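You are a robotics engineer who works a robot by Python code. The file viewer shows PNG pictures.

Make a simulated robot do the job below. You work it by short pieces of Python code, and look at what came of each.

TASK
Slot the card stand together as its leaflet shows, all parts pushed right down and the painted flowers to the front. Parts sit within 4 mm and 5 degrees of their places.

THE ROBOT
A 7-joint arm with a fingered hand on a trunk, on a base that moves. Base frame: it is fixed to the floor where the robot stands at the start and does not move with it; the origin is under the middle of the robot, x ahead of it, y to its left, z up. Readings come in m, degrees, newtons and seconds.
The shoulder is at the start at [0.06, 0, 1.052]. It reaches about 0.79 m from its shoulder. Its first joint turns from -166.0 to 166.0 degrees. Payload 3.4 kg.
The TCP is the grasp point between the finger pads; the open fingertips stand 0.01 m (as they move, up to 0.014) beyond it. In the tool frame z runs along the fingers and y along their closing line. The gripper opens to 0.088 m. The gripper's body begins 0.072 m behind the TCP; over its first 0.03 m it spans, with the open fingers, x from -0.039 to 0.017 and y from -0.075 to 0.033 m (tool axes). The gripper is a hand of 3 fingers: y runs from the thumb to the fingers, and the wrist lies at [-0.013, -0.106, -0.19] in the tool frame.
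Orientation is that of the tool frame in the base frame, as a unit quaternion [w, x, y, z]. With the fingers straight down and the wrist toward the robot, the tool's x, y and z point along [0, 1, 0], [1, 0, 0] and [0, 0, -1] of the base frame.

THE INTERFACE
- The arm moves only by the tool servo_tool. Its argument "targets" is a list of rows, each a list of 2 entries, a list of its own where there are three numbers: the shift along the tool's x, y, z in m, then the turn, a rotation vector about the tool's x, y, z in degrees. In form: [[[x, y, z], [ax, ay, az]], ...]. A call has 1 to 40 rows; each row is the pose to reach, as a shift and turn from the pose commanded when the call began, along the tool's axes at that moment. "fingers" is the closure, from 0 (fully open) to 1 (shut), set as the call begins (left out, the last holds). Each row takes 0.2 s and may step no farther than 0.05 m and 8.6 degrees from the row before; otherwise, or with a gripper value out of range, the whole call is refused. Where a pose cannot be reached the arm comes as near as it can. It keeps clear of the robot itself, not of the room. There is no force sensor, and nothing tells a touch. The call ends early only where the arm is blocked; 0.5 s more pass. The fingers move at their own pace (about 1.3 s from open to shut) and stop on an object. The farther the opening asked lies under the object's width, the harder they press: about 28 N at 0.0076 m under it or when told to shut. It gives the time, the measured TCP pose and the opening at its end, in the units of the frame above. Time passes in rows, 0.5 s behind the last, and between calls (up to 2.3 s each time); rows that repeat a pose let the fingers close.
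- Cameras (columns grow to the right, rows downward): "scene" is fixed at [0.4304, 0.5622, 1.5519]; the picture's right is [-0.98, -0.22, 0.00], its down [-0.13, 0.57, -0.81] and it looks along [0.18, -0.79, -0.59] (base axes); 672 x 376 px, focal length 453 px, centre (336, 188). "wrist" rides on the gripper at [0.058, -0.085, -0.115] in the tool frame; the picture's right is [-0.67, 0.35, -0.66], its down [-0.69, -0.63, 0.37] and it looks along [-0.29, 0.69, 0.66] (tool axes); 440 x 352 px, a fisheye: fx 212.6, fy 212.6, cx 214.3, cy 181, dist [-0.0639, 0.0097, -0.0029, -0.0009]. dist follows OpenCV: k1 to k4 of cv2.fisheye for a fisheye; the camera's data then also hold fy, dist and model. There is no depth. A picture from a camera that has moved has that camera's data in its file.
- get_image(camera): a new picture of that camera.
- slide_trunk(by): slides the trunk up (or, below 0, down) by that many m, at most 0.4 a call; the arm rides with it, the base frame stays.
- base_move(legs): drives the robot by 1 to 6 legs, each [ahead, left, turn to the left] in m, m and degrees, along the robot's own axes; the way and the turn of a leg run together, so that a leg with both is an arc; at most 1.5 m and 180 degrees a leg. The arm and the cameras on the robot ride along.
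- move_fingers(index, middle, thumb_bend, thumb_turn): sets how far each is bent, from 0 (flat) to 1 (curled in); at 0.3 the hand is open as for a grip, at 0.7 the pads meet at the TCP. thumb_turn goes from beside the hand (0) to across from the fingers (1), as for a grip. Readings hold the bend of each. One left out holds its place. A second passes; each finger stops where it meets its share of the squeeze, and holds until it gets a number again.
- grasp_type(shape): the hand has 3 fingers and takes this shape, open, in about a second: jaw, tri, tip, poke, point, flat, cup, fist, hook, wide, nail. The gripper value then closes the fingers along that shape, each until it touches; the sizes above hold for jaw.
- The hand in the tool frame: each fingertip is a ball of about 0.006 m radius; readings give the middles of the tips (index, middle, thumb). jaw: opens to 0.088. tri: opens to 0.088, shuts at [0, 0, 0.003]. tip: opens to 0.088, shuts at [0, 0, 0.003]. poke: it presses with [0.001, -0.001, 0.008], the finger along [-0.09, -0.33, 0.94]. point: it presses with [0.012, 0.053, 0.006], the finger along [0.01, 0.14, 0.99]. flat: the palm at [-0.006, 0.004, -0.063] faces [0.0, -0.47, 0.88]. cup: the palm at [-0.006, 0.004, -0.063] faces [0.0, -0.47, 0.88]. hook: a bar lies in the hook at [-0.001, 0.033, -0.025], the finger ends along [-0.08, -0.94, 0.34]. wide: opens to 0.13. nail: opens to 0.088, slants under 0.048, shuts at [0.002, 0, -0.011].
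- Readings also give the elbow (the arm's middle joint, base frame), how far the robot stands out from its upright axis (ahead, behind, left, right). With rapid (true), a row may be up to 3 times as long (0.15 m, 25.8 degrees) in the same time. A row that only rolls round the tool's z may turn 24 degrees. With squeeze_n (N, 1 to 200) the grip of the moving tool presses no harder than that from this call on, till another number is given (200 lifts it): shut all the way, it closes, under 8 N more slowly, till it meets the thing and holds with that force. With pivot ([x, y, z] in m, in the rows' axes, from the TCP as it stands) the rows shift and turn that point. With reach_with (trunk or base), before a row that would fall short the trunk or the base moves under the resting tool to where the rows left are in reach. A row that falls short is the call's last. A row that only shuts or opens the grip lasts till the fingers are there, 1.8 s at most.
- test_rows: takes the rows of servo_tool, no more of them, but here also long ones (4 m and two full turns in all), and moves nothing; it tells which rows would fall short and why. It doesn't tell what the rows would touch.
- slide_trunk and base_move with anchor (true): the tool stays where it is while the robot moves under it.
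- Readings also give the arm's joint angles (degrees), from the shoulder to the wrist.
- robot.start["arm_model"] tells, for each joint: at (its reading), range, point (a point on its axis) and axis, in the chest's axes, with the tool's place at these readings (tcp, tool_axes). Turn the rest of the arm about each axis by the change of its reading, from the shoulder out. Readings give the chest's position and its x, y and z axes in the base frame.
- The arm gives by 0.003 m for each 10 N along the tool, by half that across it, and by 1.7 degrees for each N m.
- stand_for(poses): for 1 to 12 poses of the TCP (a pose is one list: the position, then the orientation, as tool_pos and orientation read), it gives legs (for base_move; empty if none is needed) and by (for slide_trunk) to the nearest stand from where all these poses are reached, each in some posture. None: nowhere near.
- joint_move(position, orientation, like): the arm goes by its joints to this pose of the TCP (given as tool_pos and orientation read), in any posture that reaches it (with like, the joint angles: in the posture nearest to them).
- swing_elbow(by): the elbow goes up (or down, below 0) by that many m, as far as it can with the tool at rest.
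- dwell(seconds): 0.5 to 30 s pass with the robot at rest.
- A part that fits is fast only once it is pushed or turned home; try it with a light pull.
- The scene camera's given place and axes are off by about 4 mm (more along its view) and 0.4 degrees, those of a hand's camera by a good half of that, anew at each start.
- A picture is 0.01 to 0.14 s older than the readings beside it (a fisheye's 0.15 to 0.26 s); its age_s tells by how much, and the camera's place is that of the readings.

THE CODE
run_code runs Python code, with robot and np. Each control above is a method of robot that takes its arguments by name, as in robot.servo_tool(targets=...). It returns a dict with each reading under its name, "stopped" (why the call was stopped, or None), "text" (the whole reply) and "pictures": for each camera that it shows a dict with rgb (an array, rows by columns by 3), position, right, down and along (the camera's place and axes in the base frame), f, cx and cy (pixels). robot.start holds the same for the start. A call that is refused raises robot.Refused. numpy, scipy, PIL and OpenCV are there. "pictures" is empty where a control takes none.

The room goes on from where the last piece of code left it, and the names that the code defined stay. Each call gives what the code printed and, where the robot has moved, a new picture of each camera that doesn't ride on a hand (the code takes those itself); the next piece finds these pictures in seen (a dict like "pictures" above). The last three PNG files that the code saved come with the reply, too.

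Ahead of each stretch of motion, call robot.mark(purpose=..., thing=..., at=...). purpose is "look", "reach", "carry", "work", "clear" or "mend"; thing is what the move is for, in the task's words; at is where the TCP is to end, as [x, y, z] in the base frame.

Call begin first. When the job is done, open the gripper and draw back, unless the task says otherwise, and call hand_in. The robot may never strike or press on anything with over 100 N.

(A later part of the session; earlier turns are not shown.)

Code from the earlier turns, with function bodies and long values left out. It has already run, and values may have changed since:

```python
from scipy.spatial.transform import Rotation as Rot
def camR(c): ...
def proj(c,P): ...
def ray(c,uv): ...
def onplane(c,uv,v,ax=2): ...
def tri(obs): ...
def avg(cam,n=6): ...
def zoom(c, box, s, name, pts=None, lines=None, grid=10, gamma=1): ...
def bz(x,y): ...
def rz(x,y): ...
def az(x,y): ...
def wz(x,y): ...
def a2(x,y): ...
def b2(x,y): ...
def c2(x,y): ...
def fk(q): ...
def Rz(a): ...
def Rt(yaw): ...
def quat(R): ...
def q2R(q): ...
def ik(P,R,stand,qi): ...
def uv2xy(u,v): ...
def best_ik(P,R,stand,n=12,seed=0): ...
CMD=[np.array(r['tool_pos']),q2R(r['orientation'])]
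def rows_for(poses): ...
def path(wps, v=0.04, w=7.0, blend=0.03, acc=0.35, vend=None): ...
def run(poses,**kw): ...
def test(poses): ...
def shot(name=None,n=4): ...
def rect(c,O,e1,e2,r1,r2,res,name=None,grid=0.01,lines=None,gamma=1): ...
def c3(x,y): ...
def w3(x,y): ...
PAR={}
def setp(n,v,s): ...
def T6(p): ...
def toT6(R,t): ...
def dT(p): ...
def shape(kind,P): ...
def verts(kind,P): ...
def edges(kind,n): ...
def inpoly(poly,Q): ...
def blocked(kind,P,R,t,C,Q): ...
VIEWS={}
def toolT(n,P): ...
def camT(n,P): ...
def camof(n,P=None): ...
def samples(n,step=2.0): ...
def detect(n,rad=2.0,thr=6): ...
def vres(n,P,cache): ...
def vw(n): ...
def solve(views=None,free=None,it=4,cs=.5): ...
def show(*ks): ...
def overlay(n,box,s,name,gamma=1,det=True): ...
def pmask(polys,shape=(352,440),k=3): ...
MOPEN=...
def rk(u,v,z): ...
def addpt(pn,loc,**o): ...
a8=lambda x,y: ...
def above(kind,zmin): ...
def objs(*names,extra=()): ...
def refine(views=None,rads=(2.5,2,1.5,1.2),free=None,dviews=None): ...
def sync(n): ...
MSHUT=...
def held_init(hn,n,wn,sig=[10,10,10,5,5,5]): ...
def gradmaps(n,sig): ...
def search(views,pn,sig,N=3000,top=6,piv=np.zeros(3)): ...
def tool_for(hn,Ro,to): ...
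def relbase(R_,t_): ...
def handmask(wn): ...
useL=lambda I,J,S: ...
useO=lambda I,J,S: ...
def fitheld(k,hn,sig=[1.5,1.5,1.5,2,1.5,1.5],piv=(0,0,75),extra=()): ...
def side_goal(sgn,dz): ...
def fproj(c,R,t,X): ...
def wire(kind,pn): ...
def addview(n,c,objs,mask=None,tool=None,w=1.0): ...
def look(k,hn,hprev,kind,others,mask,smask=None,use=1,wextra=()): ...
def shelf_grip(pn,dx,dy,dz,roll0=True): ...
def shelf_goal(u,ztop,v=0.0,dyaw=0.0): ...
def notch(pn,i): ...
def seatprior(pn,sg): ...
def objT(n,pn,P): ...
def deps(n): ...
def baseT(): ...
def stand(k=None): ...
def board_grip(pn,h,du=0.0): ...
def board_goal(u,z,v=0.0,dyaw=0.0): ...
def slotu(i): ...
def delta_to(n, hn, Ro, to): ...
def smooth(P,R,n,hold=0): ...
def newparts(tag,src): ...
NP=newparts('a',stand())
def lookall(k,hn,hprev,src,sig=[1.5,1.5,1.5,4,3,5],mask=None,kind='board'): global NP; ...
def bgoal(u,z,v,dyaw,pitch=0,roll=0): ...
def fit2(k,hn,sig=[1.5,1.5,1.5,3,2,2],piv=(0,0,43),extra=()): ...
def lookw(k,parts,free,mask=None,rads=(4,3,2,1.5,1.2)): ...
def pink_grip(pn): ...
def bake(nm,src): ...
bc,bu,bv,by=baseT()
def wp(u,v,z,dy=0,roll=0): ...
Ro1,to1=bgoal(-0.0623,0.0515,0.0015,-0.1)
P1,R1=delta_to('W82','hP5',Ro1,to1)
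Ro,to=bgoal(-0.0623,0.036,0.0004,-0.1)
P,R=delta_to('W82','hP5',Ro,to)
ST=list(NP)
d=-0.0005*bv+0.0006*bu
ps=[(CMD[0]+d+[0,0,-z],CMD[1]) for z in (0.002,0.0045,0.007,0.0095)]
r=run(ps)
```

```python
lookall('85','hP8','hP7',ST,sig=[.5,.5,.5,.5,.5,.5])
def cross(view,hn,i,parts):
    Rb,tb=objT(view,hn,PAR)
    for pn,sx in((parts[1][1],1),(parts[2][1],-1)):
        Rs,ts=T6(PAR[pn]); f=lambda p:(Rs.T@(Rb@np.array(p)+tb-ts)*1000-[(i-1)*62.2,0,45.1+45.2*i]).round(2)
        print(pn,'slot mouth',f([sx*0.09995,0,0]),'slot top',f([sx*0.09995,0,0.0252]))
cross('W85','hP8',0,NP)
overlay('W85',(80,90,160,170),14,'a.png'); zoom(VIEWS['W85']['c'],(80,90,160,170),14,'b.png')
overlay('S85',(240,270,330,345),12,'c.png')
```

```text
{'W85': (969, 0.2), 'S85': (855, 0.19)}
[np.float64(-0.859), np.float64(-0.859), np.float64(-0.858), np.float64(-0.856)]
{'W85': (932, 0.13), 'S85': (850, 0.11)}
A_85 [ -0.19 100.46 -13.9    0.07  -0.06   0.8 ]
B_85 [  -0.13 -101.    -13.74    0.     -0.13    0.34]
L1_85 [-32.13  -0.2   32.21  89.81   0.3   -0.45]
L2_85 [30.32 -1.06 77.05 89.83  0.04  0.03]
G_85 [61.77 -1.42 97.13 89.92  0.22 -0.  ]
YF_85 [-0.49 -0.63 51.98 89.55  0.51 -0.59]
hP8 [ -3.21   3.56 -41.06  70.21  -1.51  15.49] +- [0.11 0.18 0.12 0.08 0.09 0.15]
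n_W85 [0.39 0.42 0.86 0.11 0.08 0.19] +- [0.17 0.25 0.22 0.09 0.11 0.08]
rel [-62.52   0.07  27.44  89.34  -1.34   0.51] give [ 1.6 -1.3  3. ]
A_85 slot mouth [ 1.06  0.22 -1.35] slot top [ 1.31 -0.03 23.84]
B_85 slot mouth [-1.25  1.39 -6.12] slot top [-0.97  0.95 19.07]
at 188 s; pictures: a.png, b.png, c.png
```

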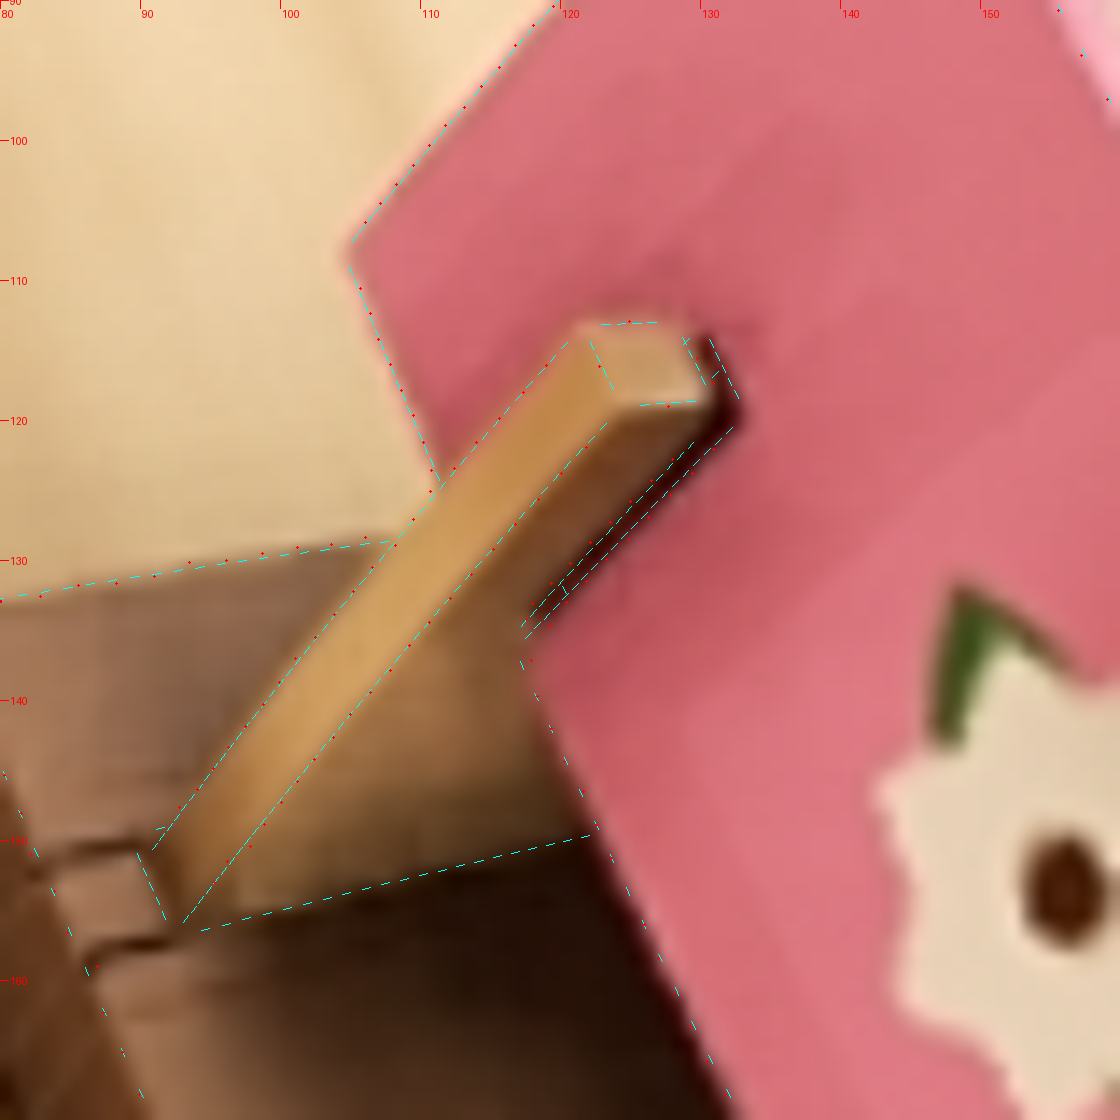

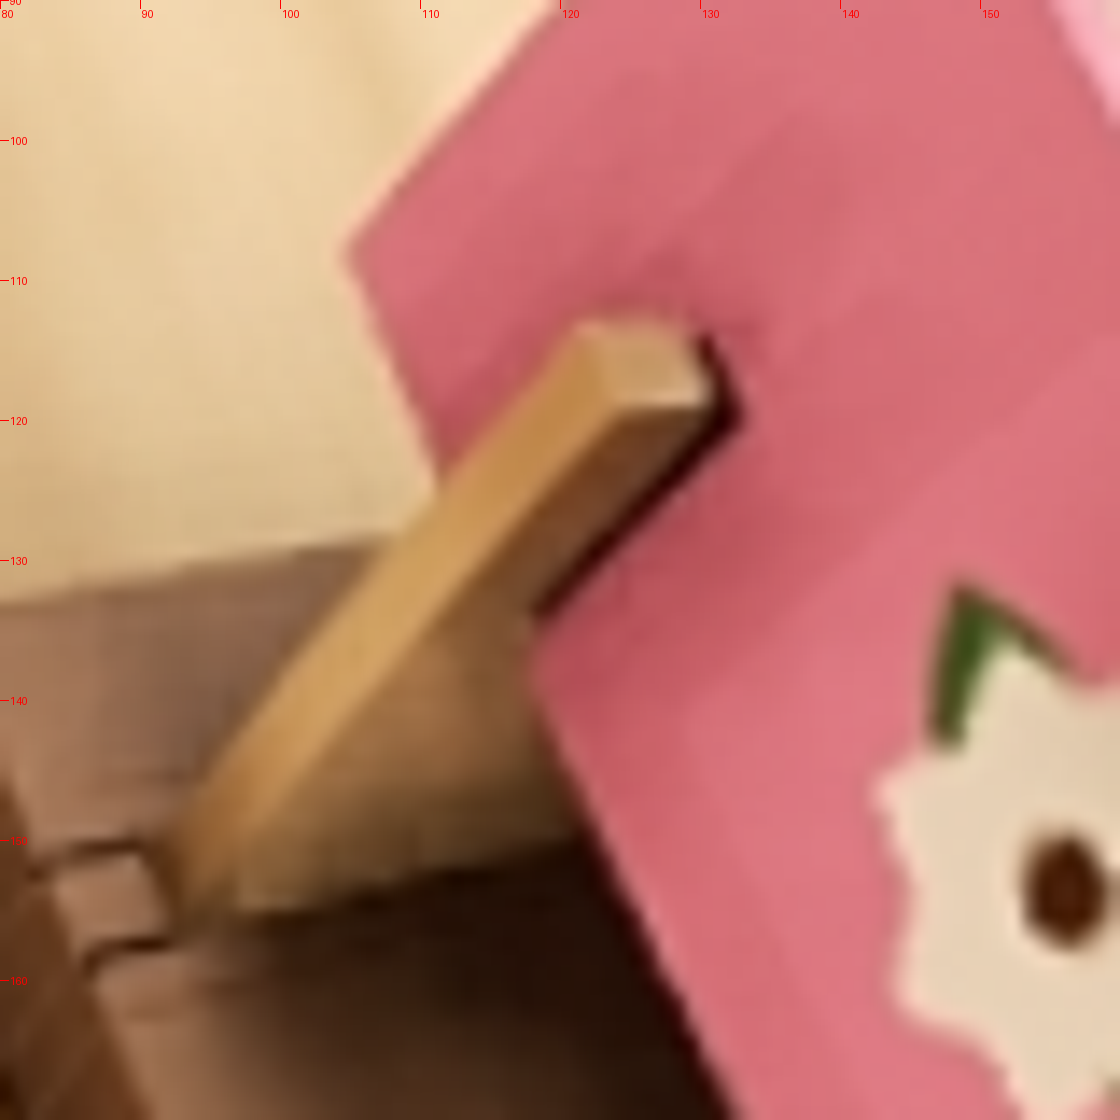

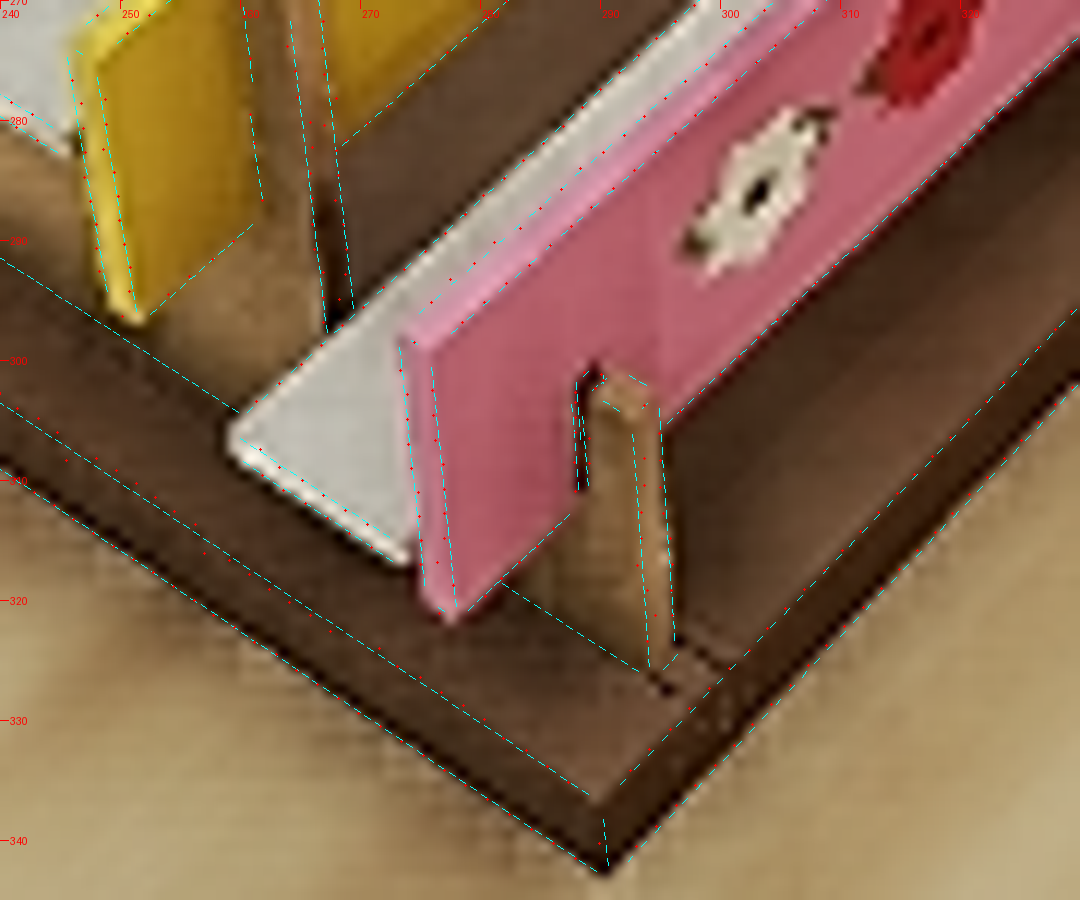

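```python
d=0.0006*bv-0.0003*bu
Rn=Rot.from_rotvec(-np.radians(0.6)*bu).as_matrix()@CMD[1]
print(relbase(Rn@CMD[1].T@objT('W85','hP8',PAR)[0],bc))
ps=[(CMD[0]+d+[0,0,-0.002],Rn),(CMD[0]+d+[0,0,-0.0045],Rn)]
robot.mark(purpose='work',thing='pink board',at=list(map(float,ps[-1][0])))
r=run(ps); print(r['bend'],r['fingertips'])
lookall('86','hP9','hP8',ST,sig=[1,1,1,1,2,1]); cross('W86','hP9',0,NP)
overlay('W86',(0,40,330,352),4,'a.png')
```

```text
[-0.03  0.03  0.   89.35 -0.74  0.51]
t 189.2 n 2 pos [0.5713, -0.0166, 0.9413] err mm [1.1 0.1 2. ] deg [-0.25 -0.32 -0.02] open 0.001 stopped None q [73.1, -26.5, 126.0, 131.2, -105.9, 16.2, 143.5] chest z 1.1016
[0.57, 0.63, 0.74, 1.0] [[0.0055, 0.0168, 0.0045], [-0.0101, 0.0114, 0.0048], [0.0032, 0.0041, -0.0027]]
{'W86': (1031, 0.25), 'S86': (848, 0.15)}
[np.float64(-0.85), np.float64(-0.85), np.float64(-0.85), np.float64(-0.85)]
{'W86': (1027, 0.13), 'S86': (848, 0.12)}
A_86 [ -0.28 100.33 -13.99   0.03  -0.13  -0.07]
B_86 [  -0.61 -100.01  -13.51    0.14   -0.13    0.01]
L1_86 [-31.99   0.26  32.05  89.78   0.4   -0.32]
L2_86 [30.49 -0.32 76.75 89.7   0.26  0.07]
G_86 [61.51  0.5  97.34 89.92  0.22 -0.01]
YF_86 [-0.58  0.7  51.71 89.6   0.37 -0.35]
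hP9 [ -3.34   2.79 -41.    70.53  -0.81  15.11] +- [0.12 0.19 0.13 0.08 0.1  0.15]
n_W86 [-0.33  0.25  0.52  0.    0.02 -0.05] +- [0.17 0.25 0.2  0.1  0.11 0.08]
rel [-63.17   0.29  22.2   89.82  -0.09  -0.3 ] give [ 1.2 -0.4  2.1]
A_86 slot mouth [-0.29 -0.1  -8.62] slot top [-0.37 -0.17 16.58]
B_86 slot mouth [-0.58  0.52 -9.4 ] slot top [-0.66  0.49 15.8 ]
at 189 s; pictures: scene, a.png
```

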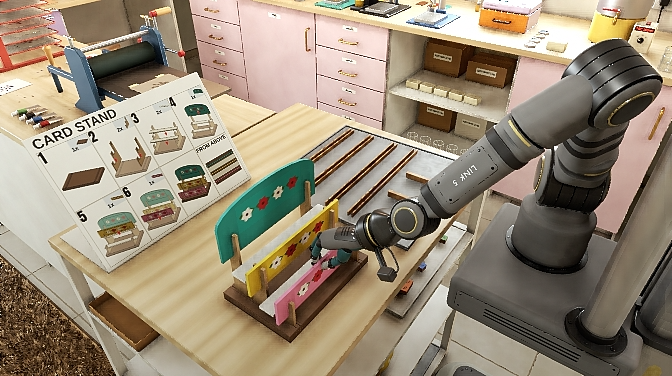

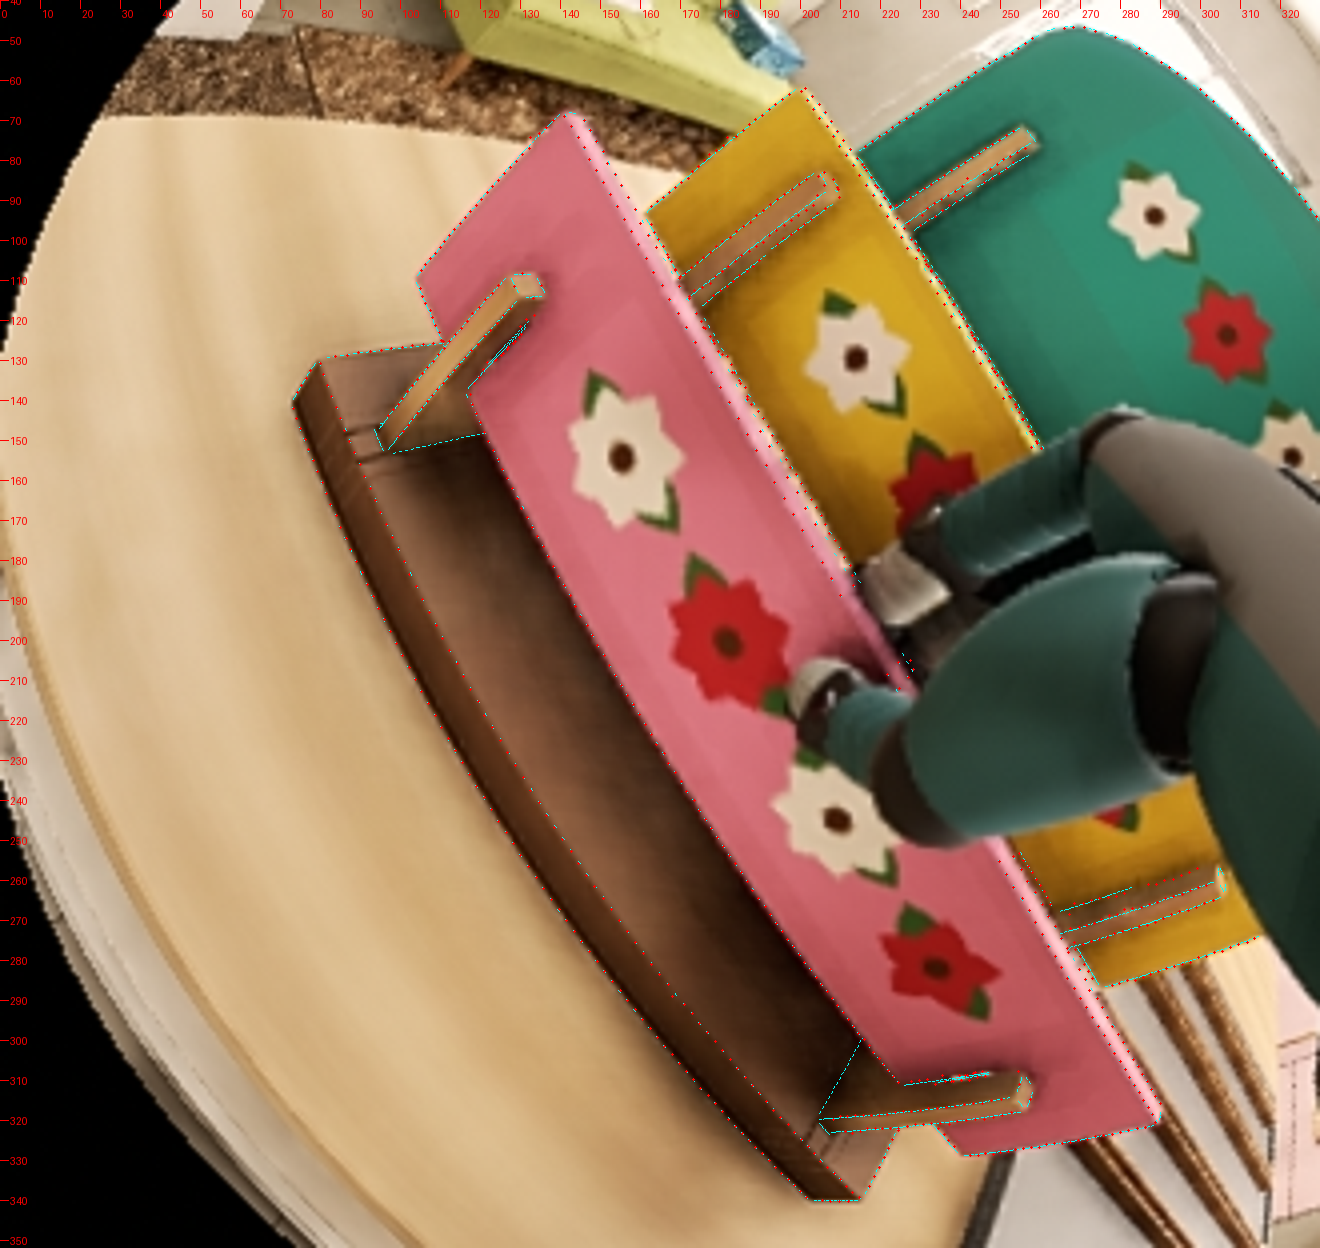

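```python
C86=CMD[0].copy()
ps=[(C86+0.0002*bu+[0,0,-z],CMD[1]) for z in (0.003,0.007,0.011,0.015,0.018,0.021)]
t_=test(ps)
robot.mark(purpose='work',thing='pink board',at=list(map(float,ps[-1][0])))
r=run(ps); print(r['bend'],r['fingertips'])
lookall('87','hP10','hP9',ST,sig=[1,1,2,1,2,1]); cross('W87','hP10',0,NP)
overlay('W87',(0,40,330,352),4,'a.png')
```

```text
every row is in reach
fingertips at the last pose, as now bent (base frame): [[0.59, -0.013, 0.918], [0.583, -0.029, 0.918], [0.575, -0.015, 0.923]]
t 191.0 n 6 pos [0.5712, -0.017, 0.9233] err mm [ 0.8 -0.2  5. ] deg [-0.01 -0.41  0.02] open 0.001 stopped None q [78.2, -28.8, 131.6, 131.2, -115.1, 18.1, 154.1] chest z 1.1017
[0.57, 0.62, 0.75, 1.0] [[0.0057, 0.0178, 0.0052], [-0.0105, 0.0134, 0.005], [0.0037, 0.005, -0.0045]]
{'W87': (1004, 0.26), 'S87': (846, 0.23)}
[np.float64(-0.859), np.float64(-0.859), np.float64(-0.859), np.float64(-0.858)]
{'W87': (1024, 0.15), 'S87': (843, 0.11)}
A_87 [  0.01 100.58 -14.01   0.26  -0.03   0.24]
B_87 [  -0.21 -100.22  -13.84    0.24   -0.1     0.13]
L1_87 [-31.94  -0.07  32.27  89.7    0.3   -0.49]
L2_87 [30.73 -0.53 77.01 89.75  0.15 -0.17]
G_87 [61.82  0.24 97.47 89.87  0.17 -0.1 ]
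YF_87 [-0.07  0.53 51.5  89.77  0.1  -0.3 ]
hP10 [ -2.03   2.57 -39.59  70.39  -0.23  15.22] +- [0.12 0.18 0.12 0.08 0.09 0.15]
n_W87 [-0.3   0.61  0.11 -0.09 -0.02 -0.02] +- [0.15 0.23 0.19 0.09 0.07 0.09]
rel [-62.05   0.2    5.95  89.58   0.25  -0.55] give [ 0.8 -0.7  5.1]
A_87 slot mouth [  0.88  -0.08 -25.54] slot top [ 0.65  0.14 -0.35]
B_87 slot mouth [ -0.34   0.78 -24.77] slot top [-0.53  0.95  0.43]
at 191 s; pictures: scene, a.png
```

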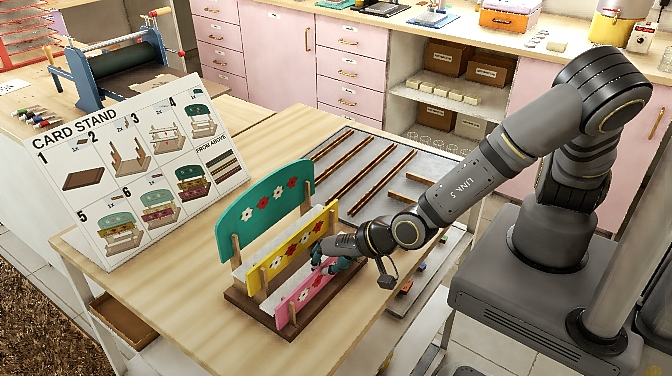

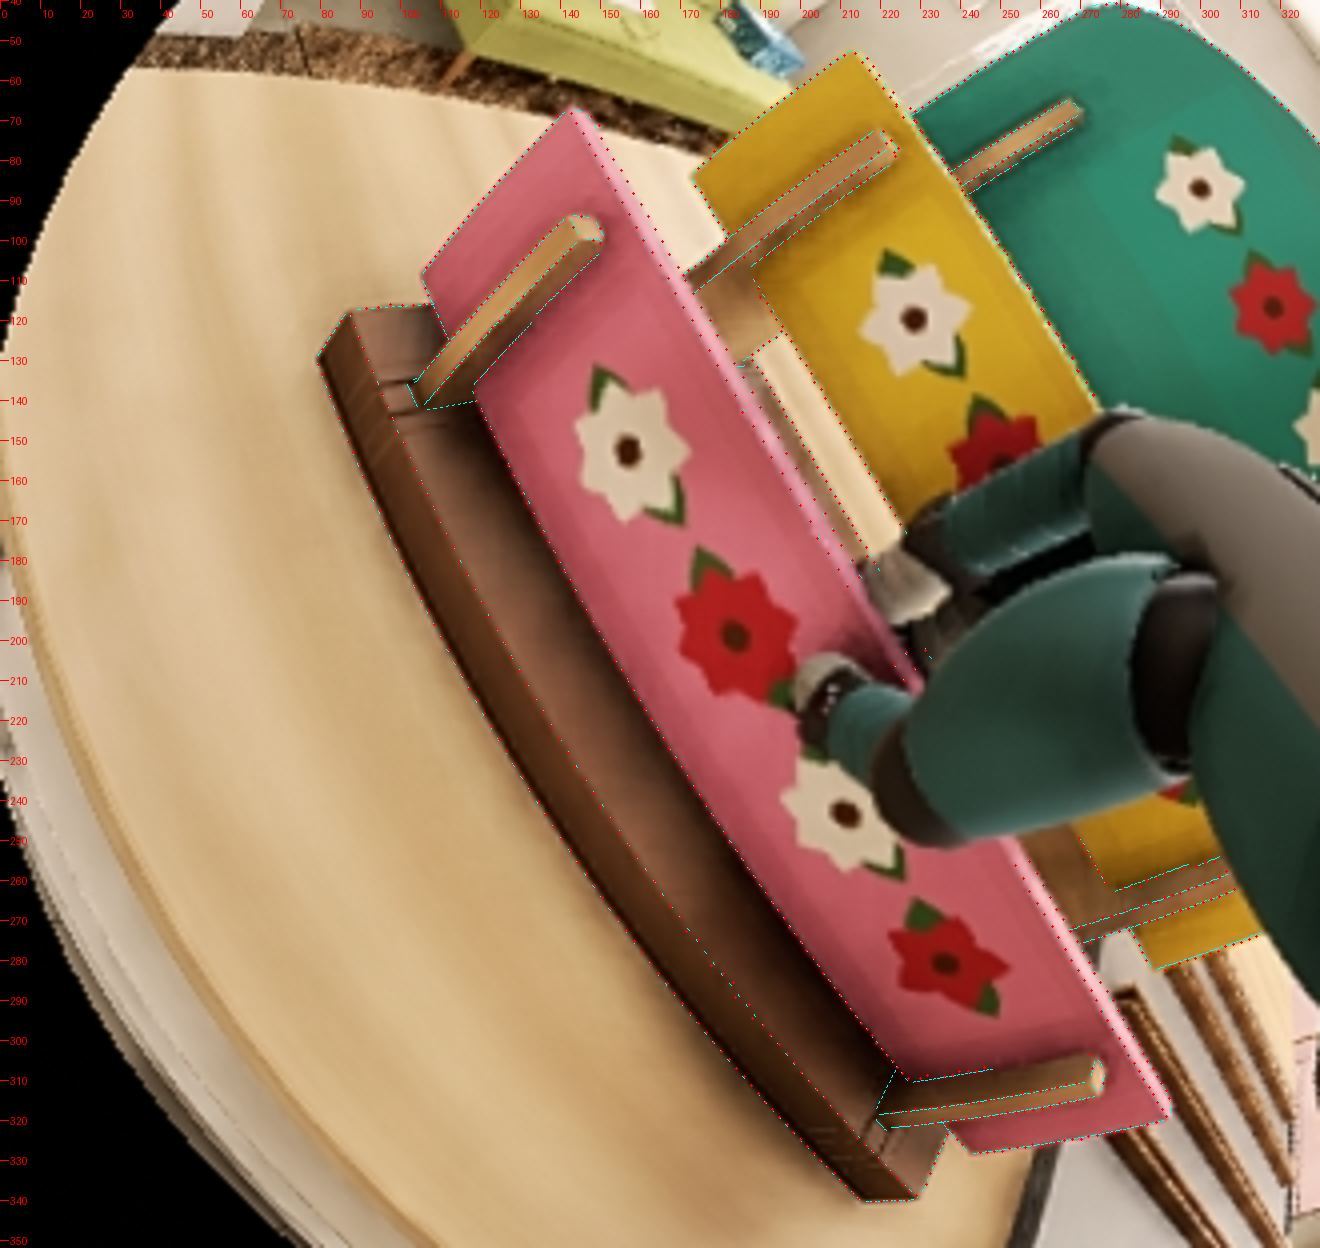

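```python
C=CMD[0].copy(); R_=CMD[1]
ps1=[(C+0.002*bu+[0,0,0.006],R_),(C+0.004*bu+[0,0,0.014],R_),(C+0.004*bu+[0,0,0.030],R_),(C+0.002*bu+[0,0,0.050],R_)]
Pe=C-0.045*bu+[0,0,0.175]; Re=Rot.from_rotvec(np.radians(8)*bv).as_matrix()@R_
t_=test(ps1+[(C-0.01*bu+[0,0,0.10],R_),(Pe,Re)])
print(relbase(np.eye(3),Pe),Re[:,2],R_[:,2])
if t_['text'].startswith('every'):
    robot.mark(purpose='clear',thing='pink board',at=list(map(float,Pe)))
    r=run(ps1,fingers=0.62)
    r=run(path([(Pe,Re)],v=0.035,w=5,acc=0.35),fingers=0.0)
    W=shot('a.png')
```

```text
every row is in reach
fingertips at the last pose, as now bent (base frame): [[0.549, 0.005, 1.091], [0.543, -0.011, 1.091], [0.535, 0.005, 1.098]]
[-116.2    -0.84  214.7    23.85    0.      0.  ] [ 0.1085 -0.0625 -0.9921] [ 0.2336 -0.1179 -0.9652]
t 192.6 n 4 pos [0.5723, -0.0184, 0.969] err mm [ 0.1 -0.8  0.7] deg [-0.01 -0.23  0.09] open 0.035 stopped None q [66.7, -21.6, 118.5, 130.9, -90.9, 15.8, 124.7] chest z 1.1017
t 194.3 n 6 pos [0.5316, 0.0011, 1.0946] err mm [ 2.4 -0.3  1.3] deg [ 0.02 -0.04 -0.18] open 0.0877 stopped None q [60.1, 16.6, 126.0, 122.7, -62.0, 51.6, 78.0] chest z 1.1016
at 194 s; pictures: scene, a.png
```

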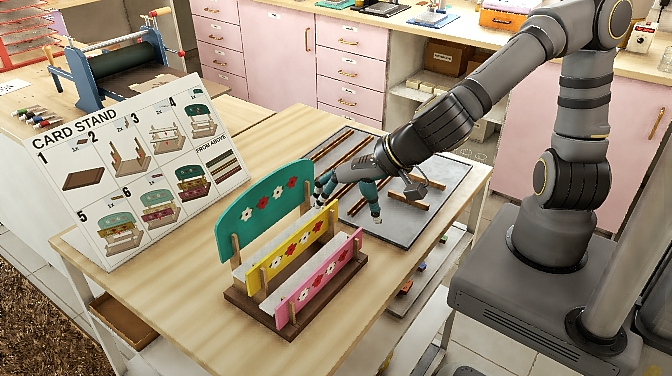

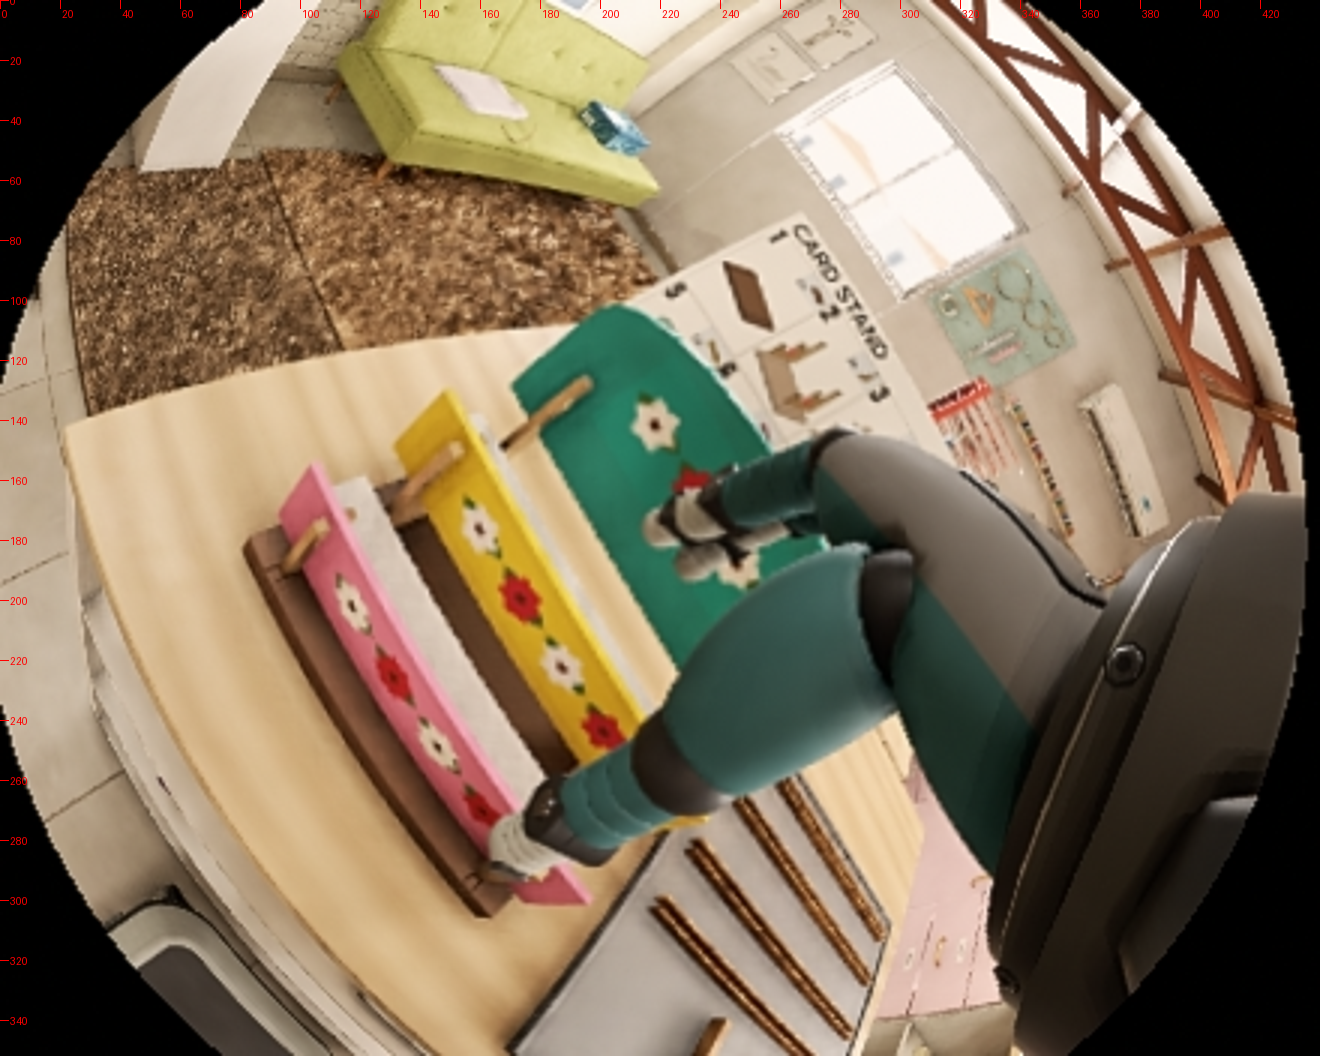

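```python
setp('PK',toT6(*objT('W87','hP10',PAR)),[2,2,2,1,1,1])
FP=newparts('f',list(NP)+[('board','PK',1)]); print([p[1] for p in FP])
W=shot(n=6); S=avg('scene',8)
addview('W90',W,FP,MOPEN); addview('S90',S,FP,handmask('W90'),tool='W90')
refine(['W90','S90'],rads=(4,3,2),free=['n_W90'])
refine(['W90','S90'],rads=(3,2,1.5,1.2),free=[p[1] for p in FP]+['n_W90'])
for p_ in FP: print(p_[1],relbase(*T6(PAR[p_[1]])))
overlay('S90',(200,130,390,350),6,'a.png')
zoom(S,(40,60,390,350),4,'b.png')
overlay('W90',(60,90,290,320),5,'c.png')
```

```text
['BASE_f', 'A_f', 'B_f', 'L1_f', 'L2_f', 'G_f', 'YF_f', 'PK_f']
{'W90': (870, 0.13), 'S90': (1023, 0.3)}
{'W90': (865, 0.09), 'S90': (1011, 0.08)}
BASE_f [-0.1   0.67  1.28 89.93  0.01 -0.06]
A_f [  0.79 100.41 -12.8   -0.03  -0.41  -0.21]
B_f [   0.46 -100.01  -13.93   -0.05    0.22    0.25]
L1_f [-31.28   0.28  32.61  90.11  -0.19  -0.78]
L2_f [30.45  0.6  78.34 89.73  0.15 -0.23]
G_f [61.88  0.73 98.1  89.87  0.09 -0.2 ]
YF_f [ 0.64  0.89 51.72 89.91  0.07 -0.47]
PK_f [-62.     0.35   6.97  89.75   0.37  -0.41]
at 194 s; pictures: a.png, b.png, c.png
```

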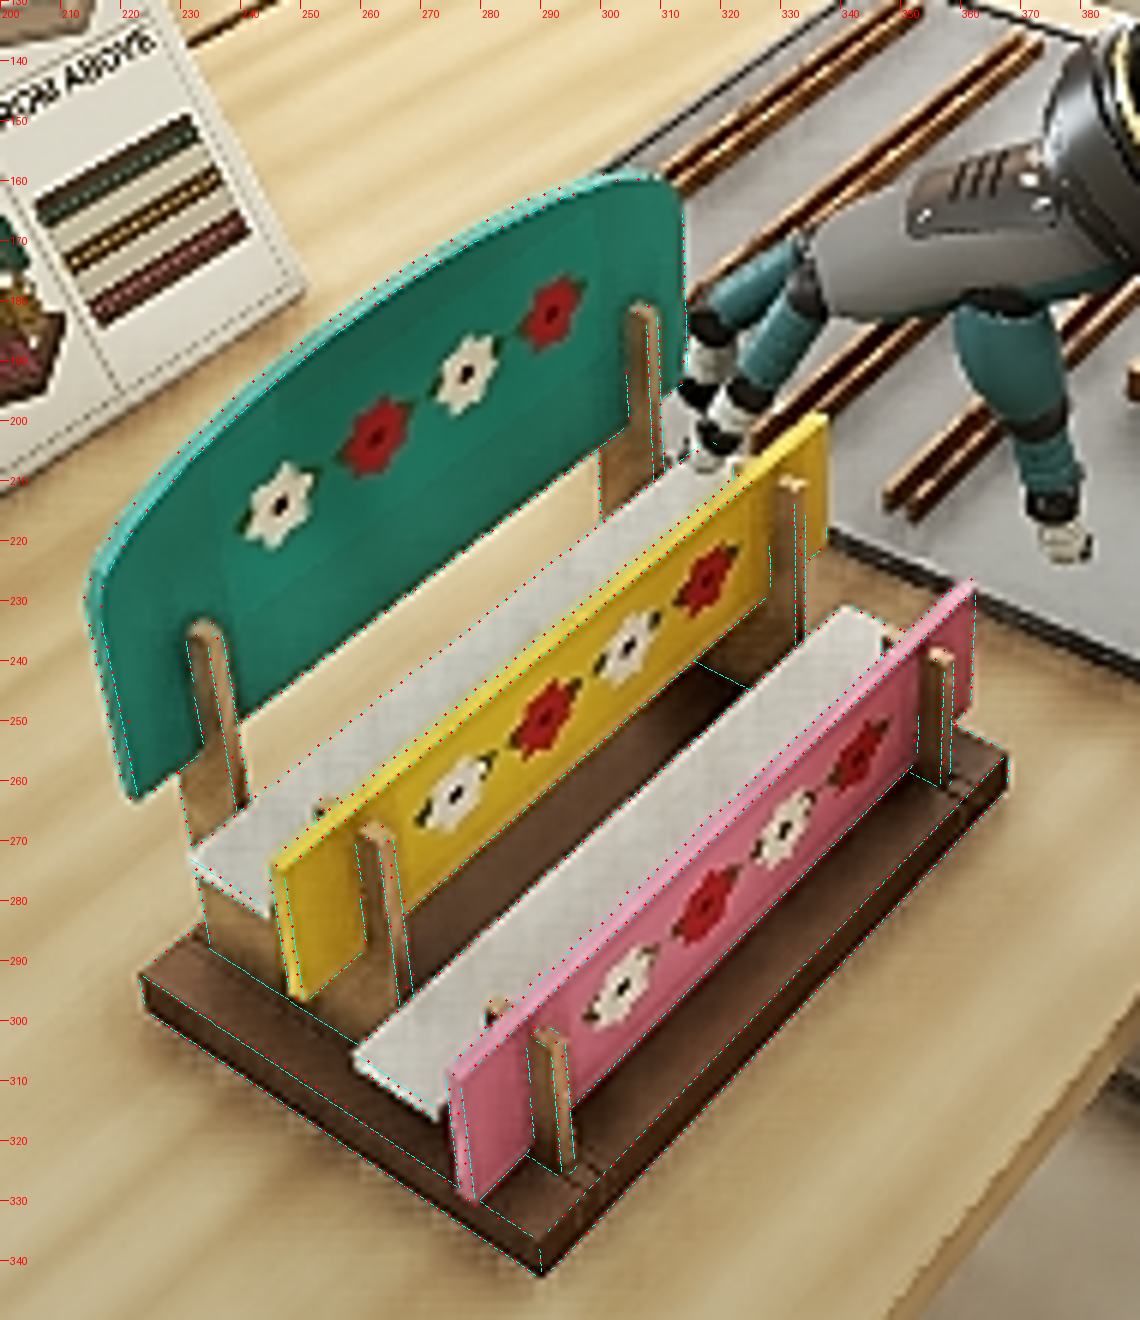

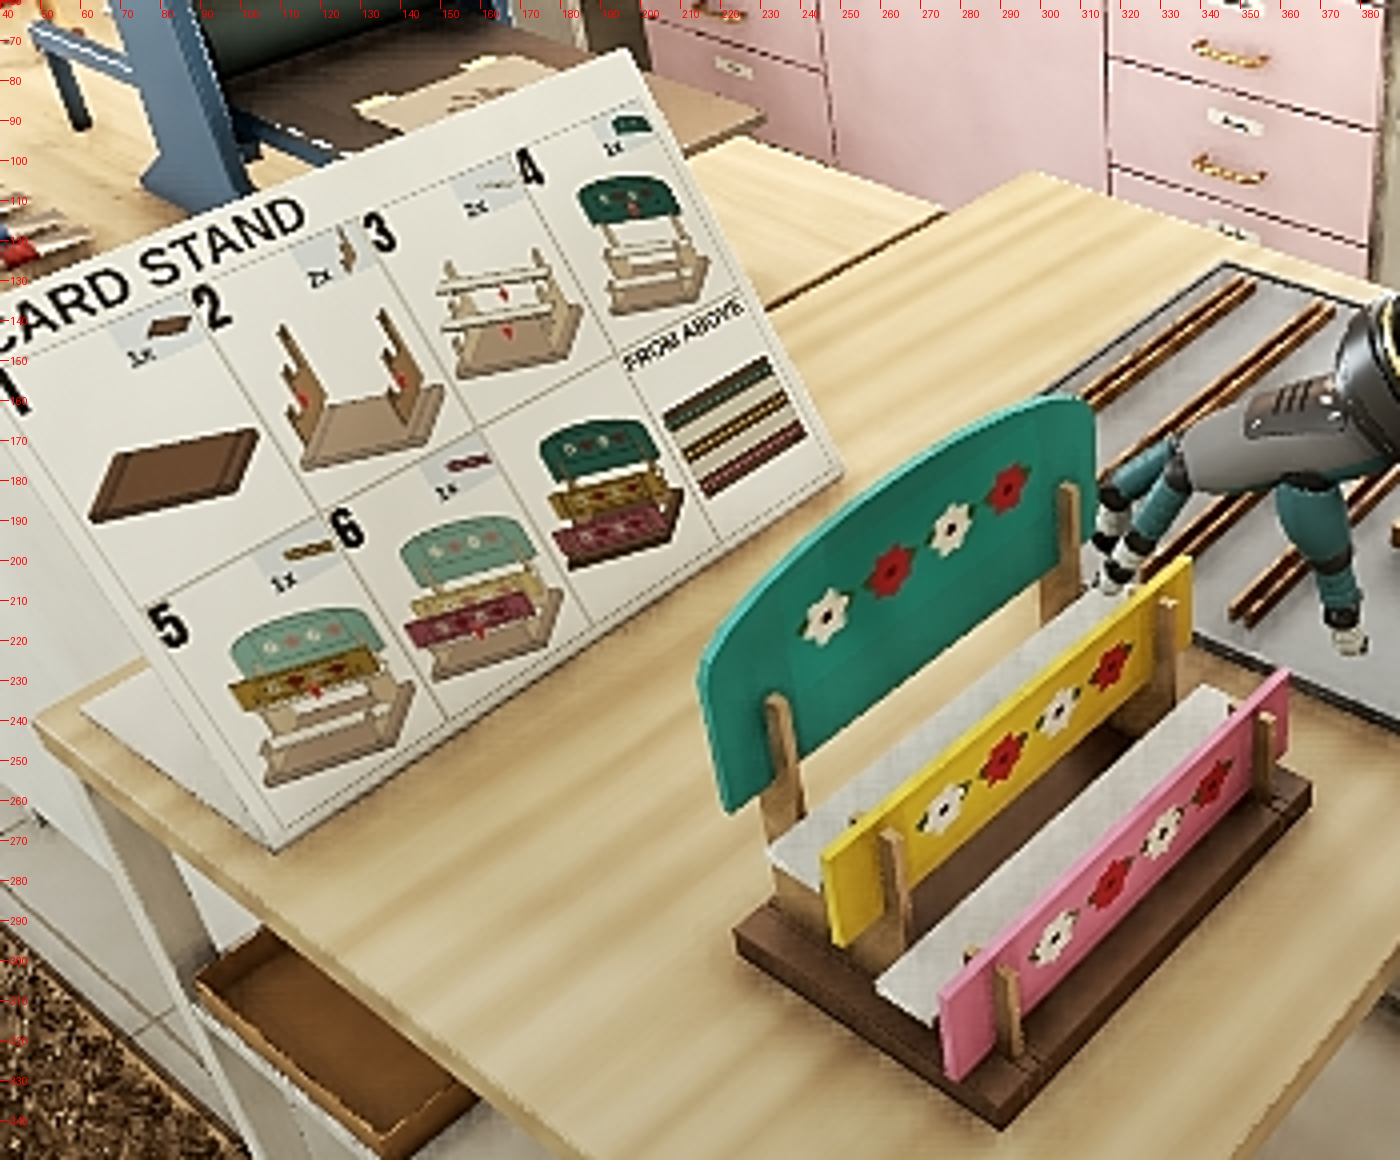

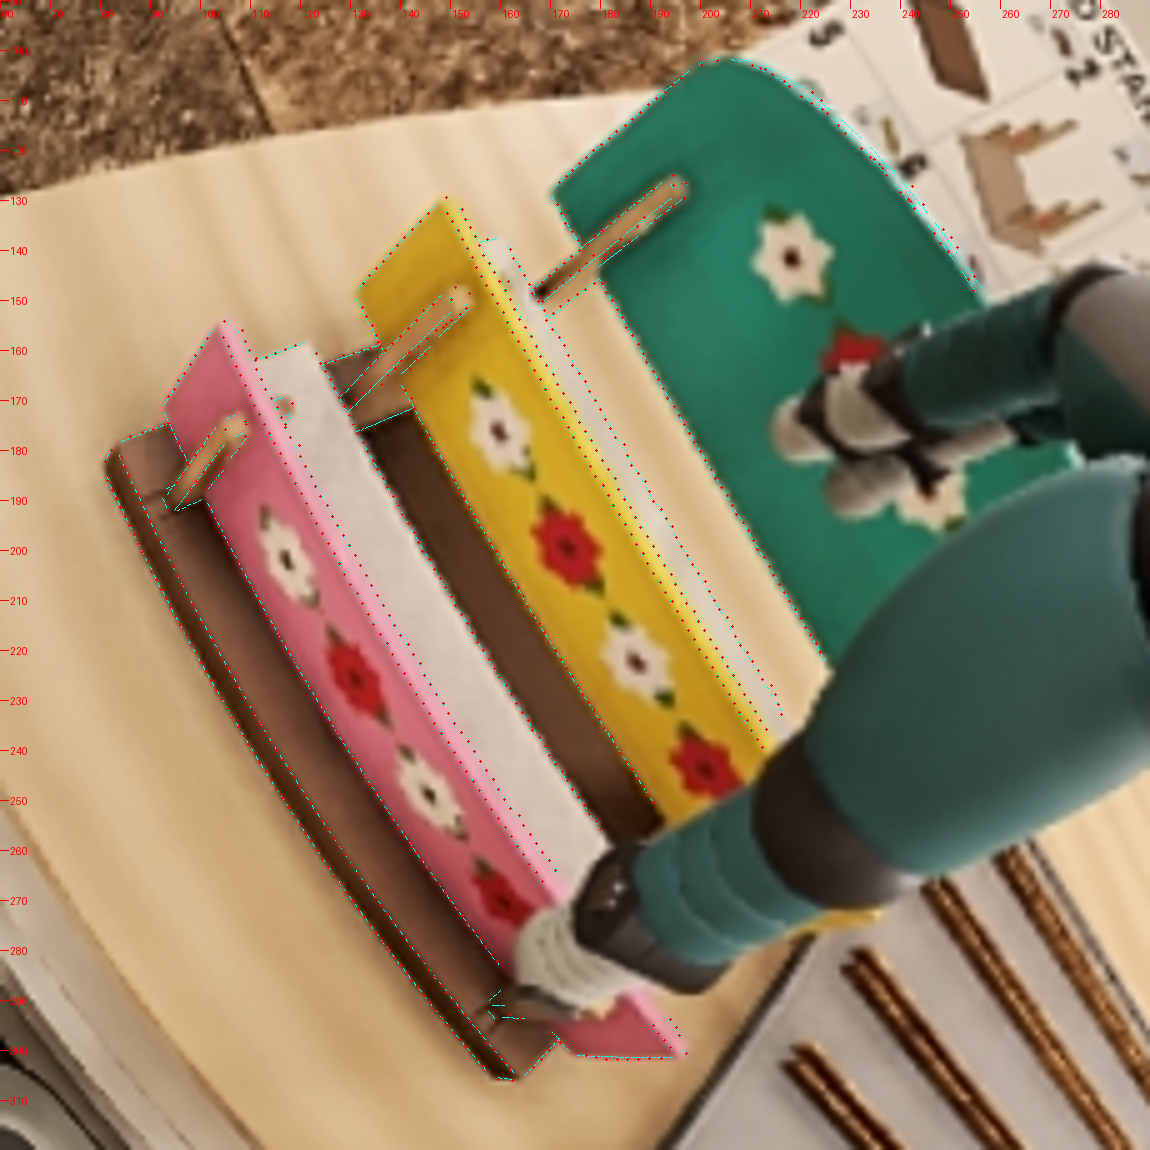

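Request:
hand_in()

```text
Handed in.
```

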